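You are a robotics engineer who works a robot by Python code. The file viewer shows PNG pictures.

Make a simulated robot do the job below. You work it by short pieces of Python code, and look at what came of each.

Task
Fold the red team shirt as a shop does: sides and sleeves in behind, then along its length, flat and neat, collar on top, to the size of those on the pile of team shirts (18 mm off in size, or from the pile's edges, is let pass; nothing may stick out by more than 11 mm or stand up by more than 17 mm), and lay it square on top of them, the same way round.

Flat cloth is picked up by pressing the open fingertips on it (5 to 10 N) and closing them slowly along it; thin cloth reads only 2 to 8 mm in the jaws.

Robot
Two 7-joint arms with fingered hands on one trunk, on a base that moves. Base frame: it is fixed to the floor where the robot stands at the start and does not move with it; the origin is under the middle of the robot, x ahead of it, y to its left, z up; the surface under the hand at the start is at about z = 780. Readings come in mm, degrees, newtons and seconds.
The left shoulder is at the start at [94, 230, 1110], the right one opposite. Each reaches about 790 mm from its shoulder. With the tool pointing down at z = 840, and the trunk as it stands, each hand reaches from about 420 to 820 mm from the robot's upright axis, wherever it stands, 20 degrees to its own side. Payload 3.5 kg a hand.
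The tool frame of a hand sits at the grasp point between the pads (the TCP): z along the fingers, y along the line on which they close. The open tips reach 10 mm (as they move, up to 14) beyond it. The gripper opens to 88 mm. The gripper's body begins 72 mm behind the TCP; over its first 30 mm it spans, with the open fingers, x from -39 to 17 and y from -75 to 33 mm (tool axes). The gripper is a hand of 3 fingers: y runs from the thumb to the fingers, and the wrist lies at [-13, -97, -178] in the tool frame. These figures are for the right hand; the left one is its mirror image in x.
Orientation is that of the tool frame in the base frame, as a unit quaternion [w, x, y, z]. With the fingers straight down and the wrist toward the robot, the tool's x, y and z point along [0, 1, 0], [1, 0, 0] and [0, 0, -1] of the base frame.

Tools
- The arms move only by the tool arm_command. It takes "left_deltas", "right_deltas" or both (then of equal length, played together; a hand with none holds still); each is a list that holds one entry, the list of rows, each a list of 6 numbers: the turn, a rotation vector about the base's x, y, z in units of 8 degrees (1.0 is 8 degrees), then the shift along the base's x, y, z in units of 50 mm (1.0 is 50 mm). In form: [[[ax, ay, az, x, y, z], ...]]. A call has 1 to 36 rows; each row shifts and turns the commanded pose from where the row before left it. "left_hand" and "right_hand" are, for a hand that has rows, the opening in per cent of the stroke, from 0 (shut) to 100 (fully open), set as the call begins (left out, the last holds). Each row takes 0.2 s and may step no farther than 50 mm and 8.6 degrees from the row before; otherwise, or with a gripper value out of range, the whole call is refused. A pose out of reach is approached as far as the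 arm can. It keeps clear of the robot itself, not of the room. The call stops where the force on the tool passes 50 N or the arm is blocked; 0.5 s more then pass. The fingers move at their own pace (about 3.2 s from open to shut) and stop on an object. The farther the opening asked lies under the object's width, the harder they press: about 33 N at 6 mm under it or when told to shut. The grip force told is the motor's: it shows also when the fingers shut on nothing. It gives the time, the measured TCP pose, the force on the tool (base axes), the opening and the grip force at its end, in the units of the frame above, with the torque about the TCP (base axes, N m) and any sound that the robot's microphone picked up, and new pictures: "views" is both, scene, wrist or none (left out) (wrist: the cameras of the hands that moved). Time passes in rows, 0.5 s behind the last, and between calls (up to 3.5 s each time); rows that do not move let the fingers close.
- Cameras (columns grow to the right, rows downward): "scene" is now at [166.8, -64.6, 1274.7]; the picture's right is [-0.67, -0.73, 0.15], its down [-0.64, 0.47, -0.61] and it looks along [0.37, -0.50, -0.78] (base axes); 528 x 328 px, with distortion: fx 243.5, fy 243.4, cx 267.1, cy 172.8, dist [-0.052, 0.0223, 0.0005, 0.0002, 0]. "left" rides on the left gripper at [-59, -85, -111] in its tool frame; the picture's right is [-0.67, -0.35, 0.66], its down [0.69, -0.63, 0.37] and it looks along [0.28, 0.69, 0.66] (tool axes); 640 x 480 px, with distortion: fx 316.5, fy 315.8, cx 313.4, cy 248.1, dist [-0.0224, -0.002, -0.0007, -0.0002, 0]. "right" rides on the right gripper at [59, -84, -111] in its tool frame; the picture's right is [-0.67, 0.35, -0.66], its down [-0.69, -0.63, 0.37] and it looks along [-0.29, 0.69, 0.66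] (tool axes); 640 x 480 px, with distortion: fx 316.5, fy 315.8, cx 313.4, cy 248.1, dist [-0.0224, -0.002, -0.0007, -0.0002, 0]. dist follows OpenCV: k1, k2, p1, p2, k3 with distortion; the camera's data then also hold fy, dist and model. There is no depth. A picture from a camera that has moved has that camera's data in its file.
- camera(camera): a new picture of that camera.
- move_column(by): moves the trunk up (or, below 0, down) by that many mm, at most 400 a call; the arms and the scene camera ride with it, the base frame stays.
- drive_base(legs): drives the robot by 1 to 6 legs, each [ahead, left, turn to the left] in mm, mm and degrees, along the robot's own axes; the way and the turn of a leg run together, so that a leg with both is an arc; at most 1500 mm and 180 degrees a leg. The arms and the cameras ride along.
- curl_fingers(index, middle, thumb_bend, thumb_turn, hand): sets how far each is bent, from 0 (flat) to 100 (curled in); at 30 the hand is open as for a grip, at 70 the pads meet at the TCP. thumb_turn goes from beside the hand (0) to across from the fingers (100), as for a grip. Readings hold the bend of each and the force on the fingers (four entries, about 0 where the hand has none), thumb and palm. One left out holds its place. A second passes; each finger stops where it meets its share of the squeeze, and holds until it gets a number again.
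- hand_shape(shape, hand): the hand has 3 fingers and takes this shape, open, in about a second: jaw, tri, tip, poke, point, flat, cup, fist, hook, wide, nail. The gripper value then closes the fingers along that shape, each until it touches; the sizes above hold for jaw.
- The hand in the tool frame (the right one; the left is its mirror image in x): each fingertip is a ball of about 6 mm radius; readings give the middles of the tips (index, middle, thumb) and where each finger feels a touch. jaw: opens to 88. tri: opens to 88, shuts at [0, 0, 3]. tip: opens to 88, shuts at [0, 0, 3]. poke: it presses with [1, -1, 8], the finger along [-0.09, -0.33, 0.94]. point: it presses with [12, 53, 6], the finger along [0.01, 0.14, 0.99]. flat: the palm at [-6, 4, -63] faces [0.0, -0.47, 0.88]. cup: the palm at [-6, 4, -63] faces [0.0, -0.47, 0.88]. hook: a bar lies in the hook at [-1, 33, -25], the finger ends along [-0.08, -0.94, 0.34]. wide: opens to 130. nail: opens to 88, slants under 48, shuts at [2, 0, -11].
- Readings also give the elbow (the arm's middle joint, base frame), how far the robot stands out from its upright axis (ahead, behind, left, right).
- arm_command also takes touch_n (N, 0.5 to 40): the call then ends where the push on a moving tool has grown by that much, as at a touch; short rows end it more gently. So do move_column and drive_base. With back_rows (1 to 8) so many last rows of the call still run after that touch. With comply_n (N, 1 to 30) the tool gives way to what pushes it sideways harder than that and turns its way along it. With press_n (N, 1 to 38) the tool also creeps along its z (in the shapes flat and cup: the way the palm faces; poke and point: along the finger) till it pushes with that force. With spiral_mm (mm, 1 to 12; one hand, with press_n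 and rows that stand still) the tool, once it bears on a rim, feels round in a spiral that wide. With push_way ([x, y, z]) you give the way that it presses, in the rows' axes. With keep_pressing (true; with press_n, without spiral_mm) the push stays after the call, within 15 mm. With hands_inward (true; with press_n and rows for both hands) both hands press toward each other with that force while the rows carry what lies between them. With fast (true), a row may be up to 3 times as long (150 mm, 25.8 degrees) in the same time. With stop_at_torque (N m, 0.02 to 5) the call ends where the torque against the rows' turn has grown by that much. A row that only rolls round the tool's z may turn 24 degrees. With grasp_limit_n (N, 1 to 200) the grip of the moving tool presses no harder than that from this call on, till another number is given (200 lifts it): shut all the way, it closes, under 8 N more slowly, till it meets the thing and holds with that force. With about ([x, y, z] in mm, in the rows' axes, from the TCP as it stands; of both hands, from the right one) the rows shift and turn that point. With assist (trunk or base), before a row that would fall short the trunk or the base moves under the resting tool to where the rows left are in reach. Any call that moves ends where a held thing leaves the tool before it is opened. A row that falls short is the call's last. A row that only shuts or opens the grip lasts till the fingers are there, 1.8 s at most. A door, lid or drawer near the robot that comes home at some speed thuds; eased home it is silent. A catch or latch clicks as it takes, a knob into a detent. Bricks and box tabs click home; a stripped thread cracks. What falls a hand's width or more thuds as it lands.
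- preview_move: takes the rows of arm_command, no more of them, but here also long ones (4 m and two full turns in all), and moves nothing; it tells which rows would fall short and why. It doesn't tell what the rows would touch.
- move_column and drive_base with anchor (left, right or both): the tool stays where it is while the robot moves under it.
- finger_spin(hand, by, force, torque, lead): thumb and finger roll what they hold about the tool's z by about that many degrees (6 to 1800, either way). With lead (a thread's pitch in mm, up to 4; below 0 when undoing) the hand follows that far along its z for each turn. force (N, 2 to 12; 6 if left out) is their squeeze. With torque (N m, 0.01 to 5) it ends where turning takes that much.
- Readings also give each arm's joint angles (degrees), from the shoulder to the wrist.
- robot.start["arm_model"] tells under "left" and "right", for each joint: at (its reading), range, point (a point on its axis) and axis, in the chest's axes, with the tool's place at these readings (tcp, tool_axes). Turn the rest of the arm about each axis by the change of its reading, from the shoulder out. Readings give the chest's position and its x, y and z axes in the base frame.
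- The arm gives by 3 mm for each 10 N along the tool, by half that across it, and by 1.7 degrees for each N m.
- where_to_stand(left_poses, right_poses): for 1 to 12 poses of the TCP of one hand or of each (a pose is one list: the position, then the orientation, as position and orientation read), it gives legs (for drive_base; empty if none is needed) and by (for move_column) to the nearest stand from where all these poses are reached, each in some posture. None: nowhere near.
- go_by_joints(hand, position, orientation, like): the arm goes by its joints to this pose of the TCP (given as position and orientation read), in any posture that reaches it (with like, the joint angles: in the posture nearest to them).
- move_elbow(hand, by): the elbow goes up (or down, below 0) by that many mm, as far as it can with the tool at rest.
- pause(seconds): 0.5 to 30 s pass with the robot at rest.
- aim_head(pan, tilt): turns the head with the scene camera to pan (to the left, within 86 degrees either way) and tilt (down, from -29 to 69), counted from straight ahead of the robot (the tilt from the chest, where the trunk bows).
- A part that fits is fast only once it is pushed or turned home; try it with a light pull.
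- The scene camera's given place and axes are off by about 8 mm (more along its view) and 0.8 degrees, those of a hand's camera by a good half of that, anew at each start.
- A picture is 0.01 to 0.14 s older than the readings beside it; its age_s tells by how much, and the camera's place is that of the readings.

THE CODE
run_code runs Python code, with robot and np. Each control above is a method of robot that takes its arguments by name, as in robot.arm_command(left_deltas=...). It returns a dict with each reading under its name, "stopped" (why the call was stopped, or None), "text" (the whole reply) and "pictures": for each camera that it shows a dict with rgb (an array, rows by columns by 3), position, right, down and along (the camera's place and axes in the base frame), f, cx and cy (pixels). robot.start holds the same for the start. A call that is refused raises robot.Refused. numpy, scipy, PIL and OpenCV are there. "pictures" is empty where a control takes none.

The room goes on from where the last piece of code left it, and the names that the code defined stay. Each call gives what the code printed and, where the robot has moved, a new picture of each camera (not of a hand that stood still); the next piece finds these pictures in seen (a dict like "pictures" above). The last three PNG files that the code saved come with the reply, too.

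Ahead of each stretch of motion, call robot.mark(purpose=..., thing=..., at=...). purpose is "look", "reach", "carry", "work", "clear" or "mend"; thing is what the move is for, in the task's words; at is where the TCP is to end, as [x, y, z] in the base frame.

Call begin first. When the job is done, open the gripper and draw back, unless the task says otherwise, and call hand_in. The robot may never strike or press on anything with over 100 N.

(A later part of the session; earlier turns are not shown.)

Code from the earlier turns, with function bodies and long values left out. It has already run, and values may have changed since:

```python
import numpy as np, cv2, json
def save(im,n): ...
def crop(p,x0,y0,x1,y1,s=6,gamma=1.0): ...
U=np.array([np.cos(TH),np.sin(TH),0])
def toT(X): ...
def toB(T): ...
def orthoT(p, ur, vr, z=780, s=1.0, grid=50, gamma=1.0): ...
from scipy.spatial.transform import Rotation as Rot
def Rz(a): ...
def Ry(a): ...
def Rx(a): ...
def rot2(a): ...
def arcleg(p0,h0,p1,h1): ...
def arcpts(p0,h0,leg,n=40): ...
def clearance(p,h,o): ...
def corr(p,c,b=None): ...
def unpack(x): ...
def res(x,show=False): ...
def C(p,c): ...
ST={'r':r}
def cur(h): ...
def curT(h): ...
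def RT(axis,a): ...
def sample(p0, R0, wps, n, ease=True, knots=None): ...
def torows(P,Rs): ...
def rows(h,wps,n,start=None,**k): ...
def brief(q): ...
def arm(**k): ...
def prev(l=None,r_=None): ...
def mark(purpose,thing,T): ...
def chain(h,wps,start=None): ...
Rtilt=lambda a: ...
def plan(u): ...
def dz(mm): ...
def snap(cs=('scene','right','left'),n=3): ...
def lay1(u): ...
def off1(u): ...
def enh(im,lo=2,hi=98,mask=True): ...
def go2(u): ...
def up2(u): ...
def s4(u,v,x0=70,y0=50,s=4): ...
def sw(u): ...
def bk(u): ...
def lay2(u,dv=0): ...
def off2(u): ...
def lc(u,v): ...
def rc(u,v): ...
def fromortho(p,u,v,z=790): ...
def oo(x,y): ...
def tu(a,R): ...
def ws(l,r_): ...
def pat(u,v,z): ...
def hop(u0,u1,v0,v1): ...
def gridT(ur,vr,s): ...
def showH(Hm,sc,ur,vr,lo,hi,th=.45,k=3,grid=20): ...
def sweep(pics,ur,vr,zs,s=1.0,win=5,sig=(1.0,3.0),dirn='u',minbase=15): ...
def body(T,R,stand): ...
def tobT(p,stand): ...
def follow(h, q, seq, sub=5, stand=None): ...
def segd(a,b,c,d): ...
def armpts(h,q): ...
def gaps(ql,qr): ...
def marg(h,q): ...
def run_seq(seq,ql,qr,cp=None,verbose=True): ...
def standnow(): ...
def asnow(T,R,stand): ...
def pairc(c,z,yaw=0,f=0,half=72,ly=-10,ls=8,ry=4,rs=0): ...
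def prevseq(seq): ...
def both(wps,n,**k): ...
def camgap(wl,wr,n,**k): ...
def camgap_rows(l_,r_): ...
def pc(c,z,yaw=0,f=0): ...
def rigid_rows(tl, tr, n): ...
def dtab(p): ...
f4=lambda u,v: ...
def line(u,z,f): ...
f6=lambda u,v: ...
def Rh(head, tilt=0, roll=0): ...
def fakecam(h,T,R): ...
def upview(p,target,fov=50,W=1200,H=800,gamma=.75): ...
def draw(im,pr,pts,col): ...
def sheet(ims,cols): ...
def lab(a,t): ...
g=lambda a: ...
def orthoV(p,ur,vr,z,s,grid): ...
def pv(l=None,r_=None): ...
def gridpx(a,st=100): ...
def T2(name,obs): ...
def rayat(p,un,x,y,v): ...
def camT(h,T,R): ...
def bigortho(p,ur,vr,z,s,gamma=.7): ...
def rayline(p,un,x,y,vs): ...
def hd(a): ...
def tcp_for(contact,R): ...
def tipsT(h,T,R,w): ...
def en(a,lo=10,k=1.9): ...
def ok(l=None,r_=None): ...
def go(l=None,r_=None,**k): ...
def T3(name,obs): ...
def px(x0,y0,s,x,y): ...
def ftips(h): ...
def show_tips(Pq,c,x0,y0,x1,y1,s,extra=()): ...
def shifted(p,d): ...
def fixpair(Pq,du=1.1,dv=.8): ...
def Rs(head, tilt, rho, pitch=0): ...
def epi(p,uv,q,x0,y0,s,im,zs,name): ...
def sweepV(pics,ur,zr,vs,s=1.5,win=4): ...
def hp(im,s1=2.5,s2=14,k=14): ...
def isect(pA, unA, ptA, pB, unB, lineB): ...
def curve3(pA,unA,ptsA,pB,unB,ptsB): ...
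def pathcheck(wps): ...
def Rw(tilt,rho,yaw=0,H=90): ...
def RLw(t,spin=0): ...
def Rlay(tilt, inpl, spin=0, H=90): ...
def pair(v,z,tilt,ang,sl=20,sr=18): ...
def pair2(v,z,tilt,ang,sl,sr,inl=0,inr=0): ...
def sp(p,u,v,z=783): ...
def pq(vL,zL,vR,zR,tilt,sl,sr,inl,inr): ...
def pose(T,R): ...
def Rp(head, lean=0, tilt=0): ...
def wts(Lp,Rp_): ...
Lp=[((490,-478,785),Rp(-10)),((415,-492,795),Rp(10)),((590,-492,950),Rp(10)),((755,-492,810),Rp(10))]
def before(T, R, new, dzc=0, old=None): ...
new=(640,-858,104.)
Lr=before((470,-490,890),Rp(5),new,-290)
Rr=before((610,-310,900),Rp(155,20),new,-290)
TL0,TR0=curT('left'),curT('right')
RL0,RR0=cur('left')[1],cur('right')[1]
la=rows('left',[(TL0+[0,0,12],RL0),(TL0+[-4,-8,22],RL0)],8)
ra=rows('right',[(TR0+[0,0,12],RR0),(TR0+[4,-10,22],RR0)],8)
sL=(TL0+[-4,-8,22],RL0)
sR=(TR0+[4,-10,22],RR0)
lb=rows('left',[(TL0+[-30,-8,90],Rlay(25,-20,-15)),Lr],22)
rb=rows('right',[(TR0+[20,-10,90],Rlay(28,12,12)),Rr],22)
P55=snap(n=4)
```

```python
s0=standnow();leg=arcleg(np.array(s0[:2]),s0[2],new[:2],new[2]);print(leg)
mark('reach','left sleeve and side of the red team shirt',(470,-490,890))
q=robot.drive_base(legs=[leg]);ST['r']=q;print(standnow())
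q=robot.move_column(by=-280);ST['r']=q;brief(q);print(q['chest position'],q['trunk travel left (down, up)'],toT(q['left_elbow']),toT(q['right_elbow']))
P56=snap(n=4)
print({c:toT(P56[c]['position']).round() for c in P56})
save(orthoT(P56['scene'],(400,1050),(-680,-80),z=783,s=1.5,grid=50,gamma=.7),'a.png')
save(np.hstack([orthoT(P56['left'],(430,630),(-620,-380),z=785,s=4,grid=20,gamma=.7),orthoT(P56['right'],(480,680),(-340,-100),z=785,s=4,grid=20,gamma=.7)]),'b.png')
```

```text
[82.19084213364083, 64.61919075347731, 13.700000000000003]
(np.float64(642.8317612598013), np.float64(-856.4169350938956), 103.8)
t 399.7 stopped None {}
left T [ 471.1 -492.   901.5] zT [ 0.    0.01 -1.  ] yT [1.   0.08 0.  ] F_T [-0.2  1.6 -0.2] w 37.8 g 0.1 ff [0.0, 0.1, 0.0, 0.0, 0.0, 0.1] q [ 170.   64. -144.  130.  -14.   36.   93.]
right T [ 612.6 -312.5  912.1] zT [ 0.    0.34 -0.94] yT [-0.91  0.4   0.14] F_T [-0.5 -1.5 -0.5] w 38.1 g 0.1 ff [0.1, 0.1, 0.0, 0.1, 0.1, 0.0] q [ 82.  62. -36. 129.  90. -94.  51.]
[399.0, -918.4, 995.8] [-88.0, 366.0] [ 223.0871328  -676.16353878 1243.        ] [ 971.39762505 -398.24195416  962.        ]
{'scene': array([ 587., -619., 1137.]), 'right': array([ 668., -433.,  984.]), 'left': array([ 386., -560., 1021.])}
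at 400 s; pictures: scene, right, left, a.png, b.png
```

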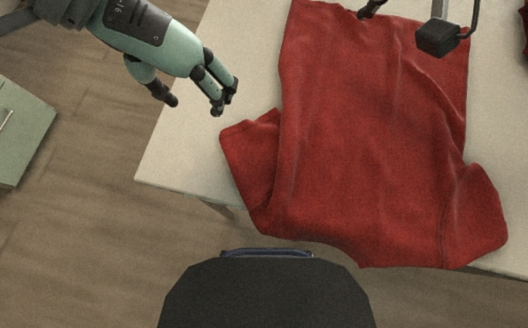

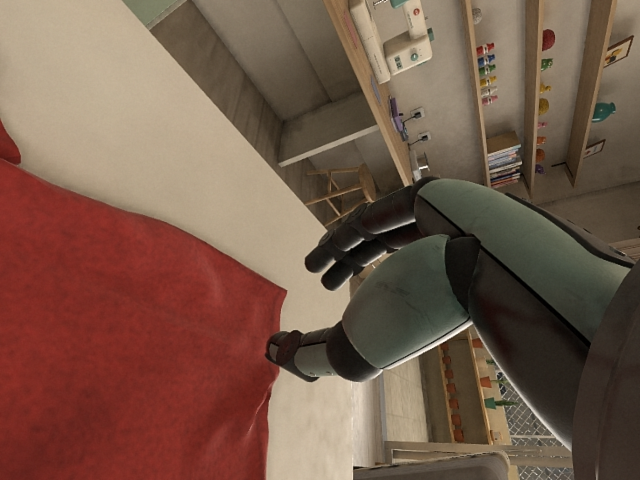

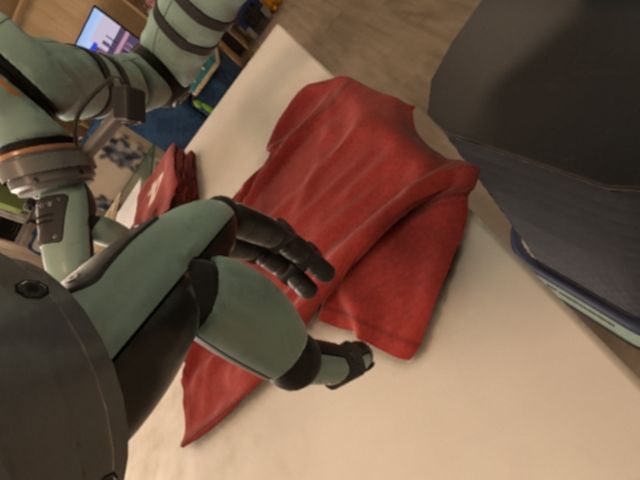

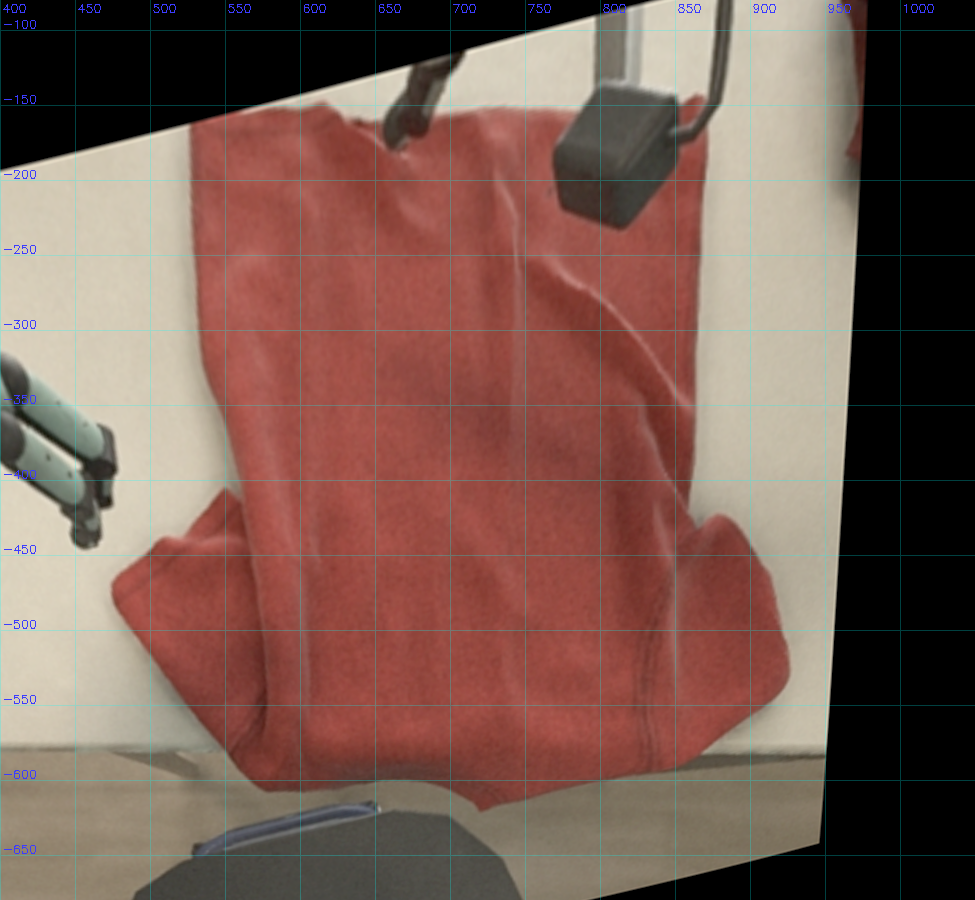

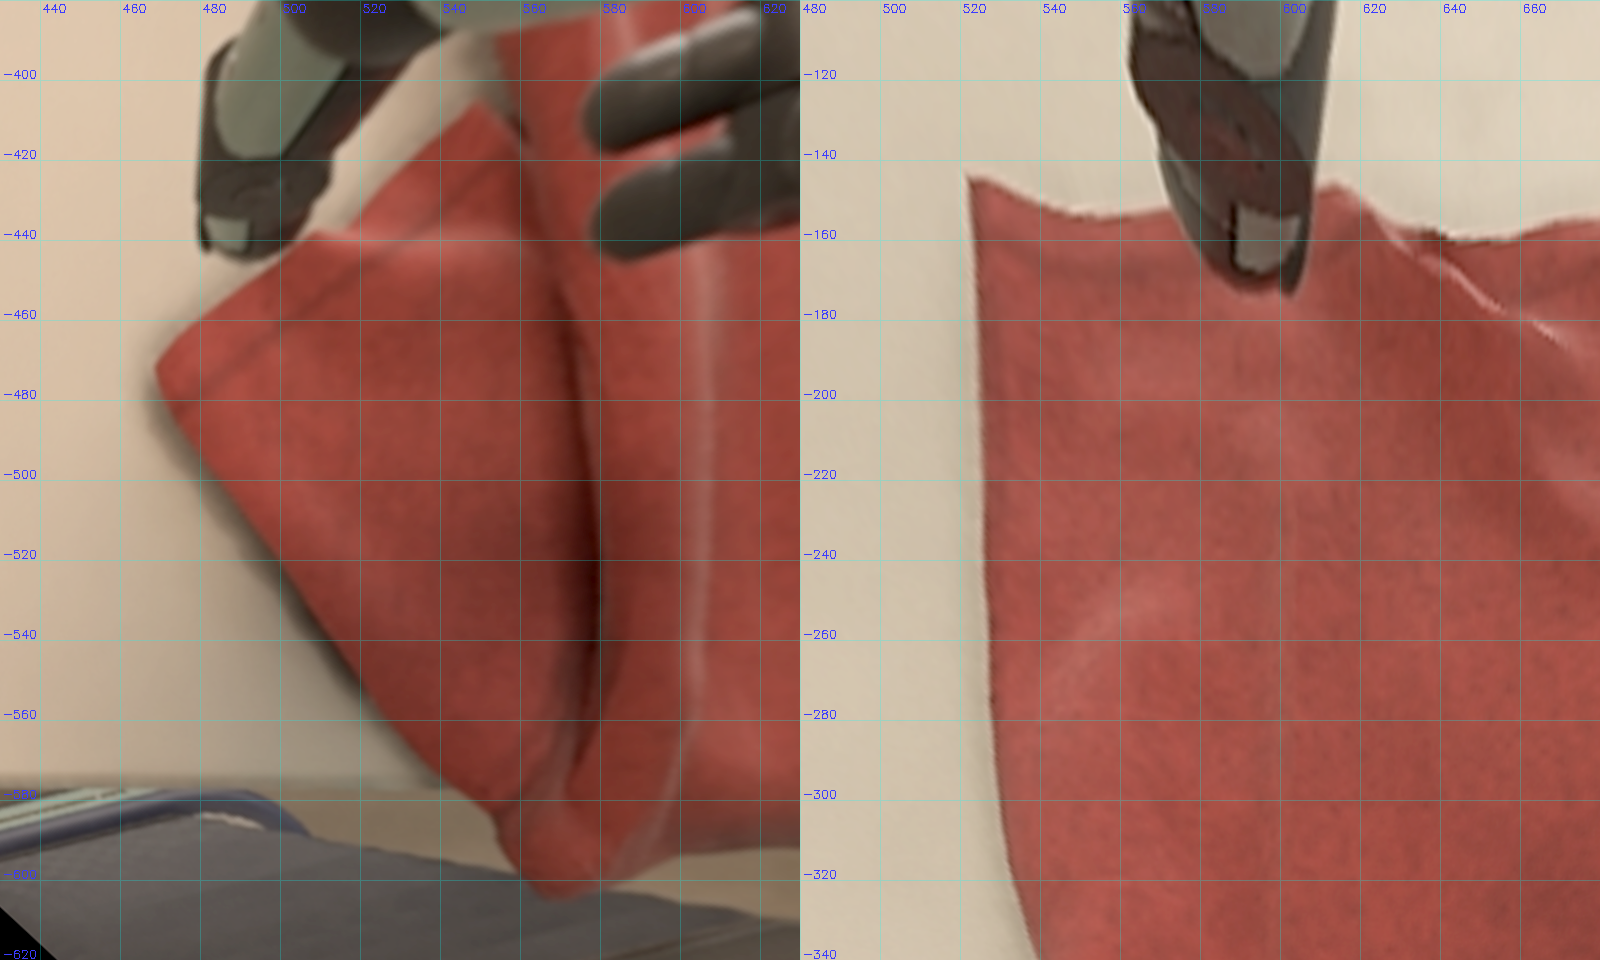

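```python
def foldL():
    Lw=[((484,-477,800),Rp(-15)),((484,-477,790),Rp(-15)),((415,-525,805),Rp(0)),((490,-525,895),Rp(0,0,-5)),((590,-525,935),Rp(0,0,-15)),((680,-525,880),Rp(0,0,-25)),((742,-525,812),Rp(0,0,-30))]
    Rw_=[((532,-205,800),Rp(170,15)),((532,-205,790),Rp(170,15)),((528,-205,797),Rp(170,15)),((555,-205,825),Rp(170,15,5)),((596,-205,842),Rp(170,15,12)),((625,-205,828),Rp(170,15,20)),((642,-205,806),Rp(170,15,28))]
    return [(np.array(a,float),b) for a,b in Lw],[(np.array(a,float),b) for a,b in Rw_]
Lw,Rw_=foldL()
l=chain('left',Lw);r_=chain('right',Rw_)
print(robot.preview_move(left_deltas=[l],right_deltas=[r_])['text'])
```

```text
left hand would fall short: row 7 (row 7: the arm would meet the robot's body; short by 4.0 mm and 0.0 degrees; another posture of the arm reaches the last pose; with assist the robot looks for a place from which the rows are in reach)
left fingertips at the last pose, as now bent (base frame): [[596.0, -710.0, 794.0], [600.0, -697.0, 795.0], [556.0, -694.0, 822.0]]
right fingertips at the last pose, as now bent (base frame): [[541.0, -361.0, 813.0], [547.0, -349.0, 816.0], [585.0, -370.0, 790.0]]
at 400 s; pictures: scene
```

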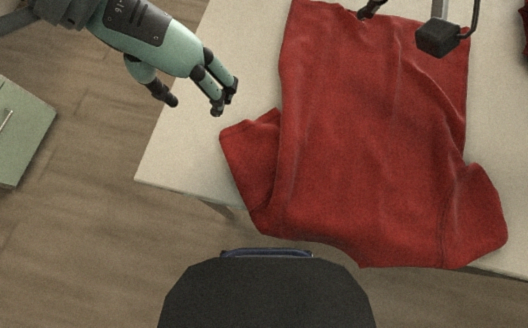

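```python
Lw[-1]=(Lw[-1][0],Rp(5,-10,-18));Lw[-2]=(Lw[-2][0],Rp(5,-10,-16));Lw[-3]=(Lw[-3][0],Rp(3,-8,-10))
print(robot.preview_move(left_deltas=[chain('left',Lw)],right_deltas=[chain('right',Rw_)])['text'][:200])
Lg=(np.array([486,-477,803.]),Rp(-15));Rg_=(np.array([533,-203,803.]),Rp(170,12))
l=rows('left',[(Lg[0]+[-3,0,35],Lg[1]),Lg],11);r_=rows('right',[(Rg_[0]+[8,-15,40],Rg_[1]),Rg_],11)
mark('reach','left sleeve and side of the red team shirt',Lg[0])
q=go(l,r_,left_hand=36,right_hand=36)
P57=snap(n=3)
save(np.hstack([show_tips(P57,'left',230,220,450,440,4),show_tips(P57,'right',190,220,410,440,4)]),'a.png')
save(orthoT(P57['scene'],(400,800),(-620,-130),z=785,s=2,grid=50,gamma=.7),'b.png')
```

```text
every row is in reach
left fingertips at the last pose, as now bent (base frame): [[599.0, -711.0, 800.0], [602.0, -697.0, 798.0], [554.0, -695.0, 817.0]]
right fingertips at the last pose, as now ben
t 402.4 stopped None {"left joints allow a turn about the tool's z of": [240.0, -70.0], "right joints allow a turn about the tool's z of": [150.0, -70.0]}
left T [ 485.8 -475.8  801.5] zT [ 0. -0. -1.] yT [ 0.97 -0.26  0.  ] F_T [-1.1  1.   1.1] w 30.2 g 0.1 ff [0.1, 0.0, 0.1, 0.1, 0.0, 0.0] q [ 140.   58. -126.  121.  -32.   39.   86.]
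right T [ 532.4 -201.3  800.5] zT [-0.    0.21 -0.98] yT [-0.99  0.17  0.04] F_T [-1.6 -2.9  0.7] w 31.9 g 0.1 ff [0.1, 0.0, 0.0, 0.0, 0.1, 0.0] q [ 81.  39. -40.  86.  90. -80.   5.]
at 402 s; pictures: scene, right, left, a.png, b.png
```

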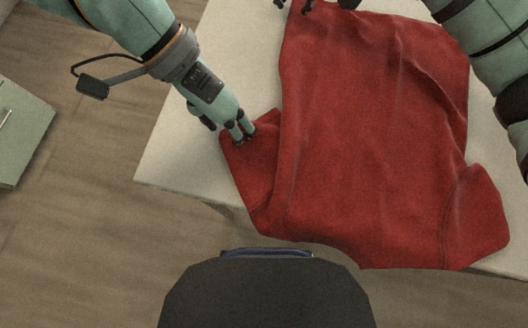

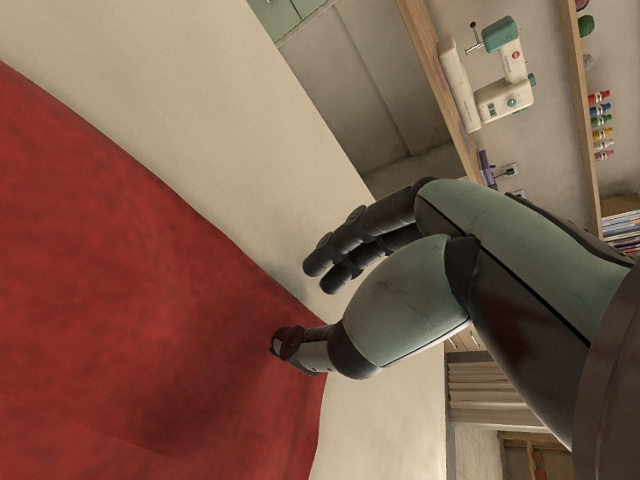

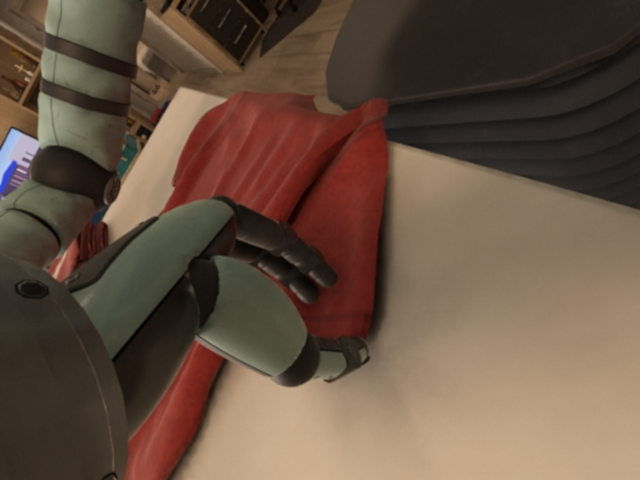

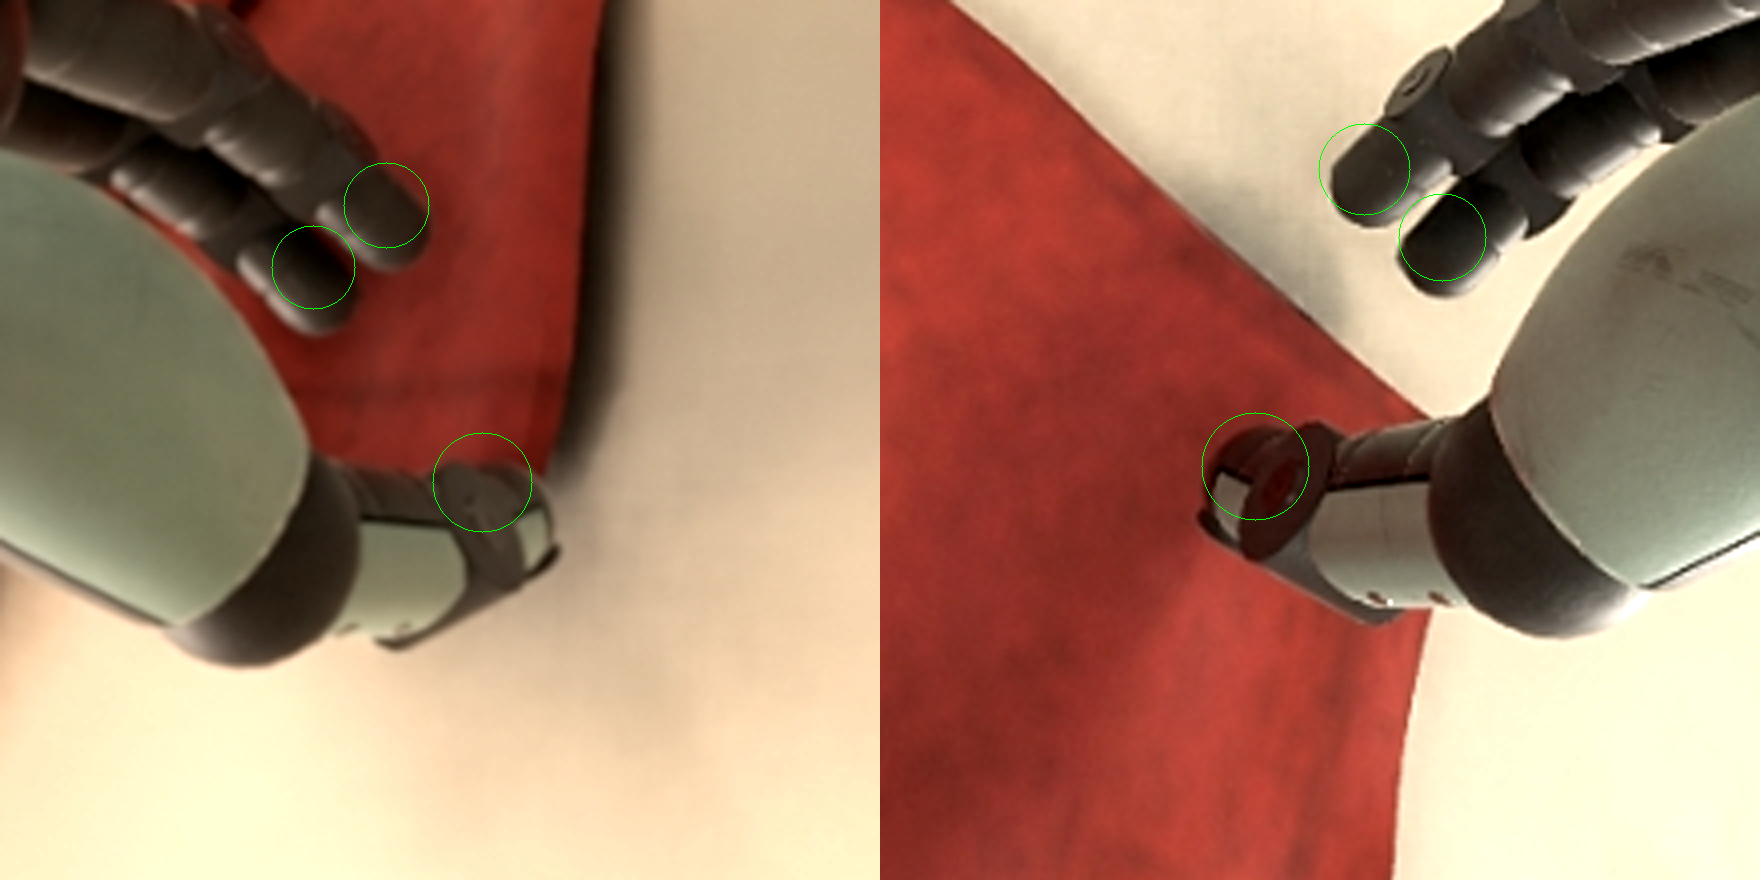

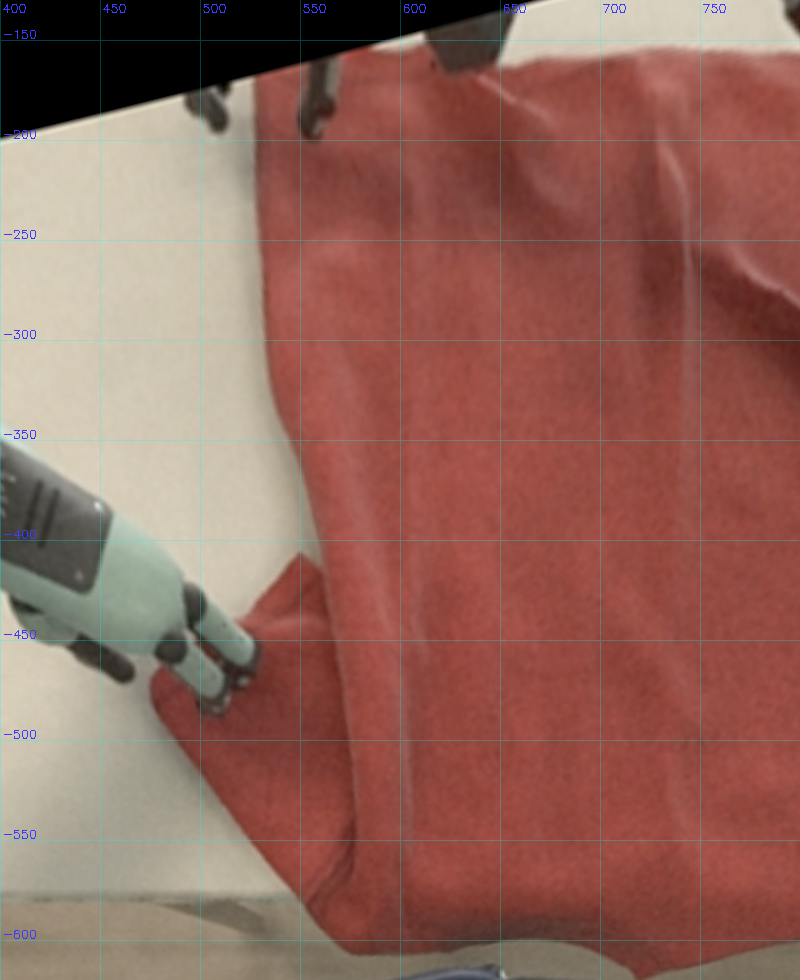

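```python
z_=[[0]*6]
q=arm(left_deltas=[dz(-4),dz(-4)]+z_*5,right_deltas=[dz(-4),dz(-3)]+z_*5,press_n=5)
q=arm(left_deltas=z_*7,right_deltas=z_*7,press_n=5,left_hand=0,right_hand=0)
P58=snap(n=3)
save(np.hstack([show_tips(P58,'left',230,220,450,440,4),show_tips(P58,'right',190,220,410,440,4)]),'a.png')
```

```text
t 404.1 stopped None {'left_mean force': [0.26, 0.91, 1.36], 'right_mean force': [-1.5, -1.67, 1.78], "left joints allow a turn about the tool's z of": [240.0, -70.0], "right joints allow a turn about the tool's z of": [150.0, -70.0]}
left T [ 485.8 -476.8  791.9] zT [ 0. -0. -1.] yT [ 0.97 -0.26  0.  ] F_T [-0.2  1.   1.9] w 30.2 g 0.1 ff [0.1, 0.0, 0.1, 0.1, 0.0, 0.1] q [ 138.   58. -126.  121.  -32.   37.   86.]
right T [ 531.9 -201.1  791.1] zT [-0.    0.21 -0.98] yT [-0.98  0.17  0.04] F_T [-1.  -2.8  3.4] w 32.2 g 0.1 ff [0.0, 0.0, 0.0, 0.0, 0.1, 0.0] q [ 80.  39. -40.  85.  88. -80.   4.]
t 407.3 stopped None {'left_mean force': [-0.68, 0.25, 4.89], 'right_mean force': [-1.68, -2.65, 3.72], "left joints allow a turn about the tool's z of": [250.0, -70.0], "right joints allow a turn about the tool's z of": [150.0, -70.0]}
left T [ 485.9 -476.1  791.2] zT [ 0. -0. -1.] yT [ 0.97 -0.26  0.  ] F_T [-1.   0.2  6.5] w 0.0 g 32.7 ff [0.1, 0.1, 0.0, 0.0, 0.0, 0.1] q [ 138.   58. -126.  121.  -32.   37.   86.]
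right T [ 532.5 -200.9  789.8] zT [-0.    0.21 -0.98] yT [-0.99  0.17  0.04] F_T [-1.2 -4.3  1.6] w 0.0 g 32.7 ff [0.1, 0.0, 0.0, 0.0, 0.0, 0.1] q [ 80.  39. -40.  85.  88. -79.   4.]
at 408 s; pictures: scene, right, left, a.png
```

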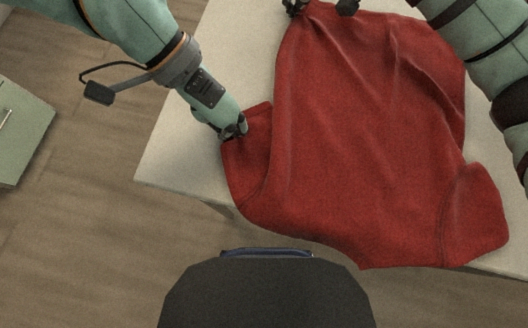

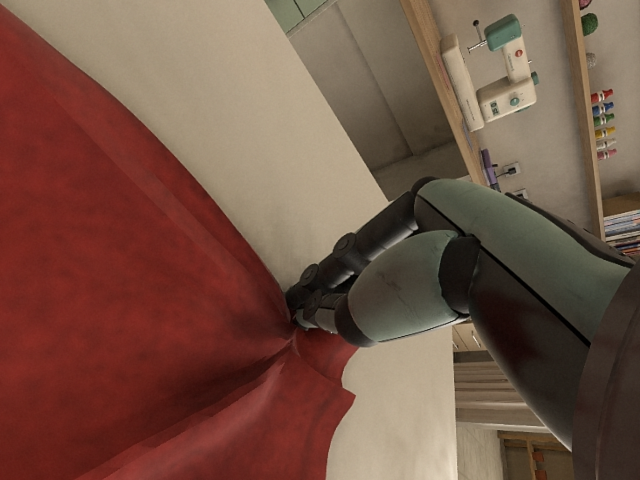

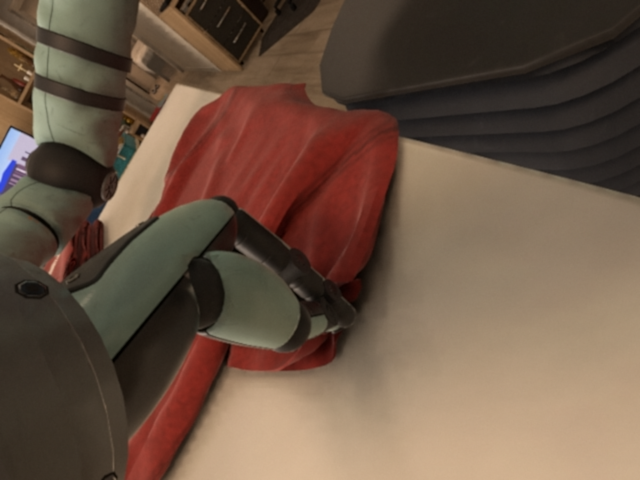

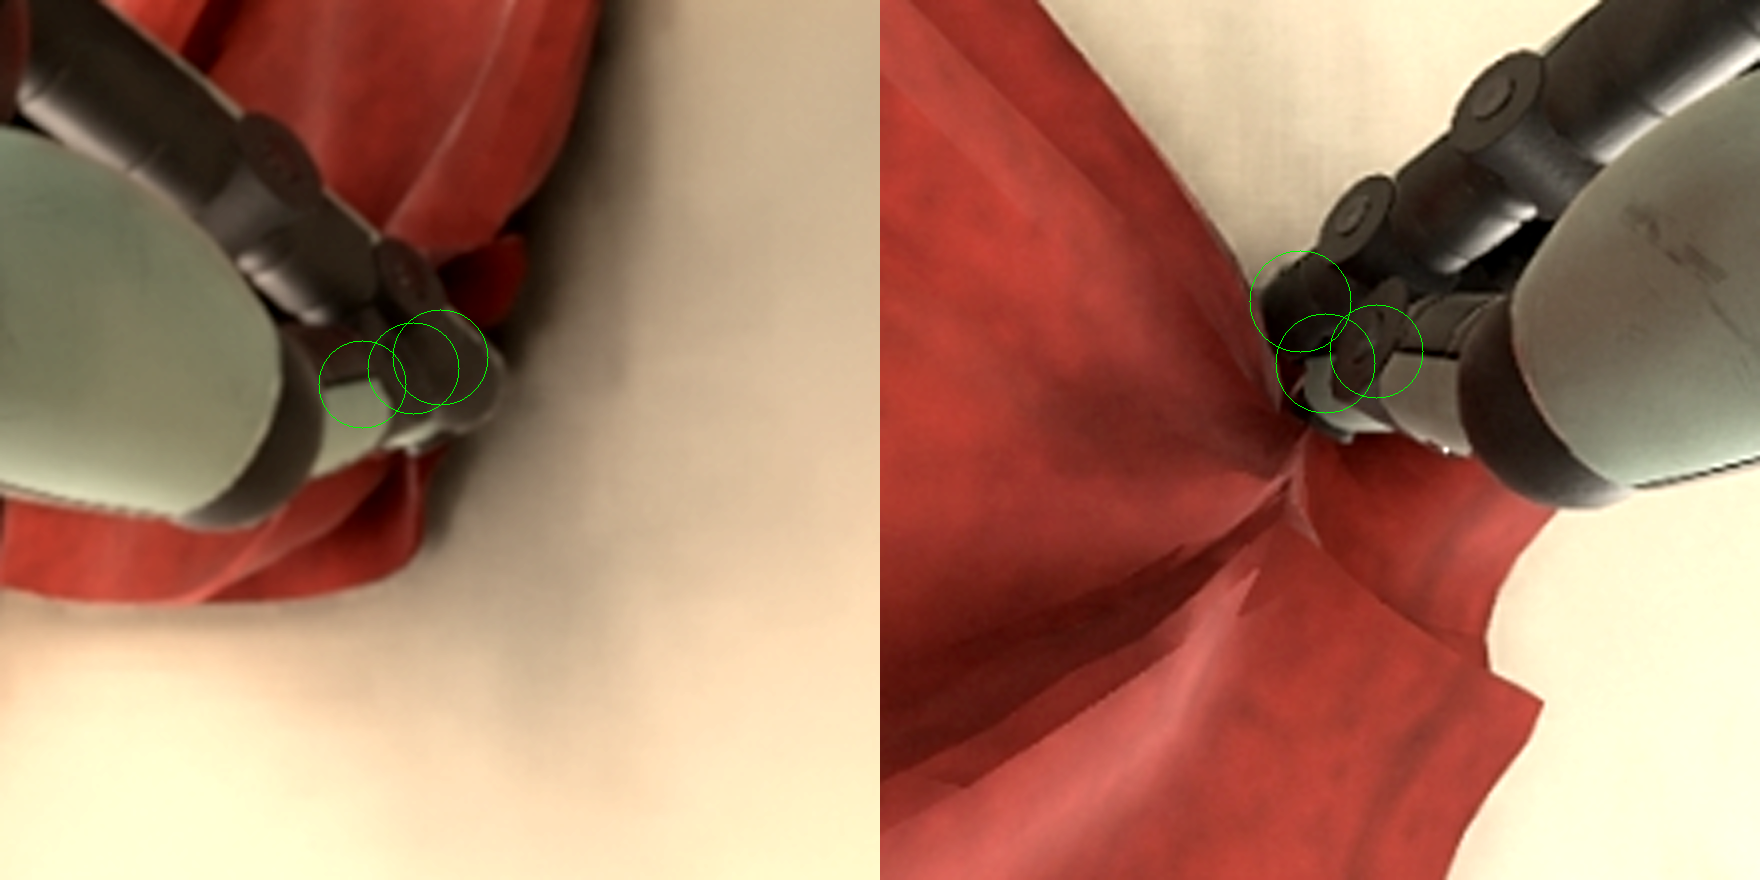

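```python
TL=np.array([436,-515,812.]);TR=np.array([534,-201,805.])
l=rows('left',[(curT('left')+[-3,-2,13],cur('left')[1]),(TL,Rp(0))],11);r_=rows('right',[(TR,Rp(170,12))],11)
mark('work','left sleeve and side of the red team shirt',TL)
q=go(l,r_)
P59=snap(n=3)
save(orthoT(P59['scene'],(400,950),(-650,-130),z=785,s=2,grid=50,gamma=.7),'b.png')
```

```text
t 410.9 stopped None {"left joints allow a turn about the tool's z of": [210.0, -20.0], "right joints allow a turn about the tool's z of": [150.0, -70.0]}
left T [ 435.7 -514.9  810.6] zT [-0.   -0.01 -1.  ] yT [ 1.   -0.01 -0.  ] F_T [1.  0.9 0.7] w 0.0 g 33.1 ff [0.1, 0.0, 0.1, 0.1, 0.1, 0.0] q [ 146.   74. -135.  134.  -42.   31.  103.]
right T [ 533.4 -200.5  804.2] zT [-0.    0.21 -0.98] yT [-0.99  0.17  0.04] F_T [-0.2 -1.   0. ] w 0.0 g 33.0 ff [0.1, 0.0, 0.0, 0.0, 0.1, 0.0] q [ 81.  39. -40.  85.  90. -81.   5.]
at 411 s; pictures: scene, right, left, b.png
```

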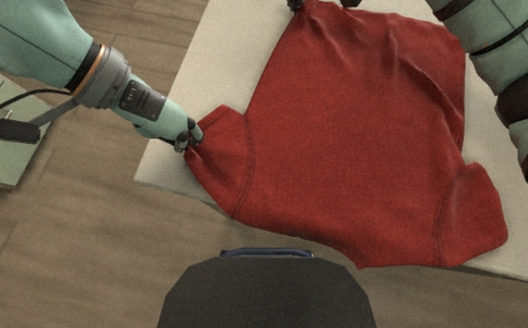

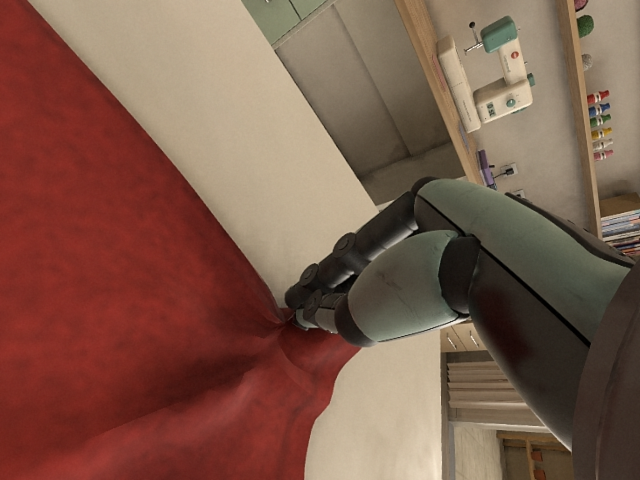

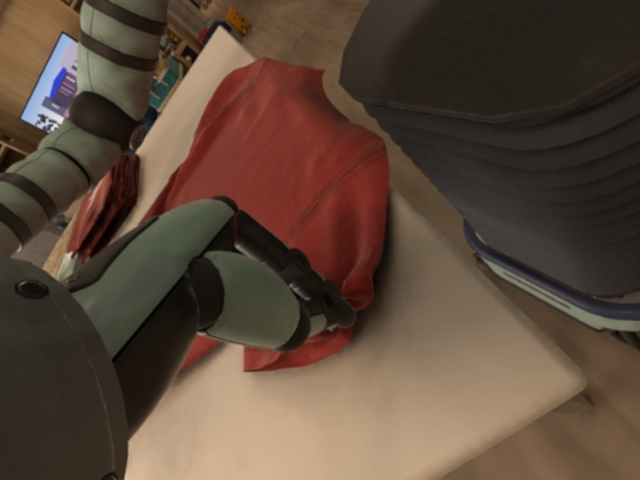

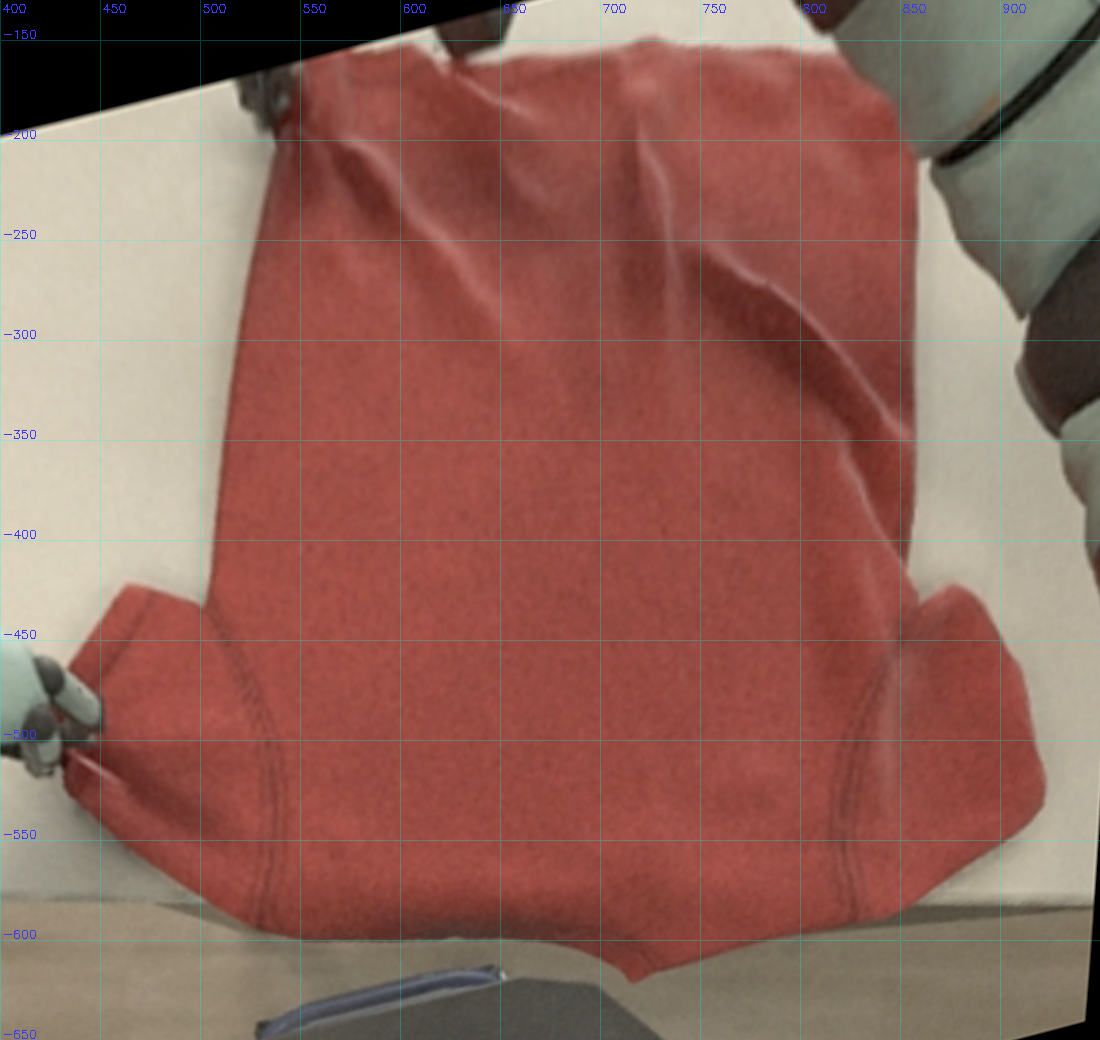

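```python
Lw=[((490,-515,880),Rp(0,-3,-4)),((585,-515,922),Rp(3,-8,-10)),((672,-515,880),Rp(5,-10,-16)),((722,-515,820),Rp(5,-10,-18))]
Rw_=[((553,-200,826),Rp(170,12,5)),((589,-200,840),Rp(170,12,12)),((620,-200,830),Rp(170,12,20)),((636,-200,812),Rp(170,12,26))]
Lw=[(np.array(a,float),b) for a,b in Lw];Rw_=[(np.array(a,float),b) for a,b in Rw_]
l=rows('left',Lw,24);r_=rows('right',Rw_,24)
mark('work','left sleeve and side of the red team shirt',Lw[-1][0])
q=go(l,r_)
P60=snap(n=3)
save(orthoT(P60['scene'],(450,950),(-650,-130),z=790,s=2,grid=50,gamma=.7),'b.png')
save(orthoT(P60['left'],(450,950),(-650,-130),z=790,s=2,grid=50,gamma=.7),'a.png')
```

```text
t 415.9 stopped stopped in row 23 (right hand): the arm was blocked (forearm on something outside); the commanded pose is now the measured one {"left joints allow a turn about the tool's z of": [40.0, -10.0], "right joints allow a turn about the tool's z of": [130.0, -220.0], 'the right forearm leant on something, up to 48 N': '', 'hardest press of base, trunk or arm so far': '46 N', 'stops so far': 1, 'stopped in row 23 (right hand)': 'the arm was blocked (forearm on something outside); the commanded pose is now the measured one'}
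left T [ 707.6 -516.   841.7] zT [-0.3  -0.19 -0.94] yT [ 0.95  0.03 -0.31] F_T [-0.5  1.  -1.1] w 0.0 g 32.9 ff [0.1, 0.0, 0.0, 0.0, 0.0, 0.0] q [ 156.   17. -110.  102.  -34.   41.  146.]
right T [ 633.2 -200.8  822.4] zT [-0.4   0.26 -0.88] yT [-0.9   0.07  0.43] F_T [-0.7 -2.5  1. ] w 0.0 g 33.2 ff [0.0, 0.0, 0.0, 0.0, 0.1, 0.1] q [ 56.  50. -17.  97. 106. -65. -25.]
Traceback (most recent call last):
  File "code180", line 6, in <module>
    q=go(l,r_)
  File "code90", line 15, in go
    q=arm(**k);assert q['stopped'] is None and not any('out of reach' in x for x in q),'stopped';return q
                      ^^^^^^^^^^^^^^^^^^^^^^^^^^^^^^^^^^^^^^^^^^^^^^^^^^^^^^^^^^^^^^^^
AssertionError: stopped
at 416 s; hardest press of base, trunk or arm so far: 46 N; pictures: scene, right, left
```

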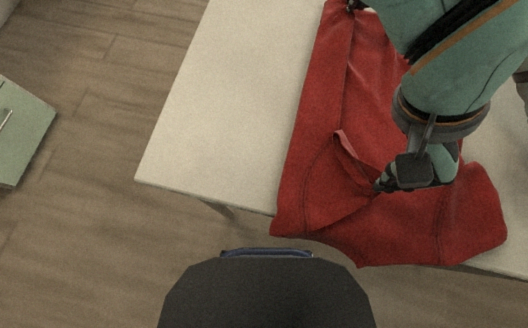

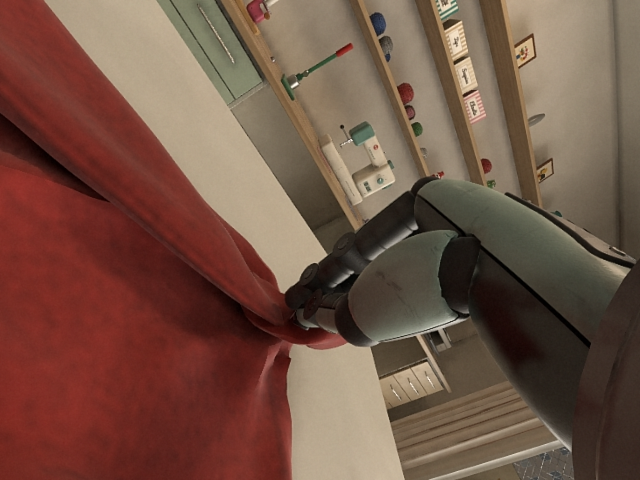

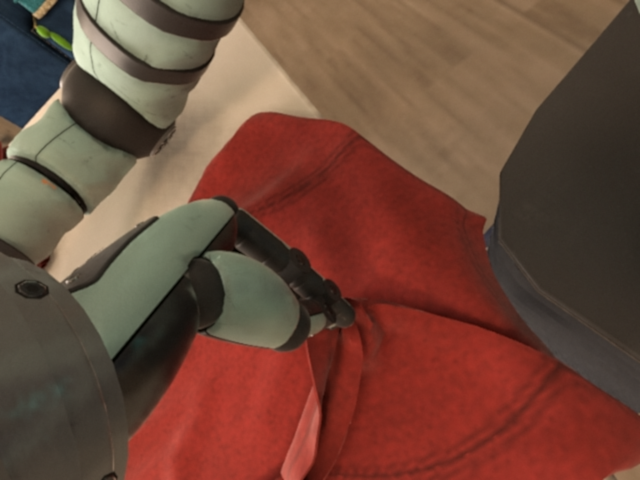

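```python
q=ST['r'];print(q['text'])
print(toT(q['right_elbow']),toT(q['left_elbow']))
T,R=curT('right'),cur('right')[1];print('wrist',T+toT(R@np.array([-13,-97,-178])))
P60=snap(n=3)
save(orthoT(P60['scene'],(450,950),(-650,-130),z=790,s=2,grid=50,gamma=.7),'b.png')
save(crop(P60['left'],0,0,320,300,s=4,gamma=.7),'a.png')
```

```text
time: 415.9
left_position: [547.5, -683.5, 841.7]
left_orientation: [-0.066, 0.764, 0.62, -0.165]
left_contact_force: [-0.2, 1.1, -1.1]
left_torque: [-0.02, 0.03, 0.2]
left_width: 0.0
left_grasp_force: 32.9
left_shape: jaw
left_bend: [74.0, 70.0, 72.0, 100.0]
left_finger forces: [0.1, 0.0, 0.0, 0.0, 0.0, 0.0]
left_fingertips: [[-3.5, -5.8, 0.0], [10.5, 3.8, 3.5], [2.7, -0.1, 0.4]]
left_joint angles: [155.7, 16.6, -110.3, 101.9, -33.8, 40.9, 146.3]
left_elbow: [285.0, -651.0, 1203.0]
right_position: [558.4, -359.8, 822.4]
right_orientation: [-0.035, -0.537, 0.807, 0.243]
right_contact_force: [-1.3, -2.2, 1.0]
right_torque: [0.15, -0.31, -0.33]
right_width: 0.0
right_grasp_force: 33.2
right_shape: jaw
right_bend: [72.0, 70.0, 73.0, 100.0]
right_finger forces: [0.0, 0.0, 0.0, 0.0, 0.1, 0.1]
right_fingertips: [[5.0, -1.9, 1.4], [-9.6, 4.0, 5.7], [-3.3, -3.8, 1.9]]
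right_joint angles: [56.5, 50.5, -17.4, 96.6, 105.7, -64.6, -24.7]
right_elbow: [828.0, -684.0, 844.0]
left joints allow a turn about the tool's z of: [40.0, -10.0]
right joints allow a turn about the tool's z of: [130.0, -220.0]
the right forearm leant on something, up to 48 N
trunk travel left (down, up): [-90.0, 365.0]
robot x, y, heading: [395.8, -995.5, 88.6]
stands out: [660.0, 260.0, 300.0, 500.0]
chest position: [398.1, -917.9, 995.2]
chest axes: [[0.0228, 0.9376, -0.347], [-0.9997, 0.024, -0.0007], [0.0077, 0.3469, 0.9379]]
head pan, tilt: [-0.1, 53.9]
hardest press of base, trunk or arm so far: 46 N
stops so far: 1
stopped in row 23 (right hand): the arm was blocked (forearm on something outside); the commanded pose is now the measured one
[ 978.37105561 -442.9786423   844.        ] [ 445.71485622 -553.50182199 1203.        ]
wrist [ 793.86319128 -241.33197752  939.90449449]
at 416 s; hardest press of base, trunk or arm so far: 46 N; pictures: b.png, a.png
```

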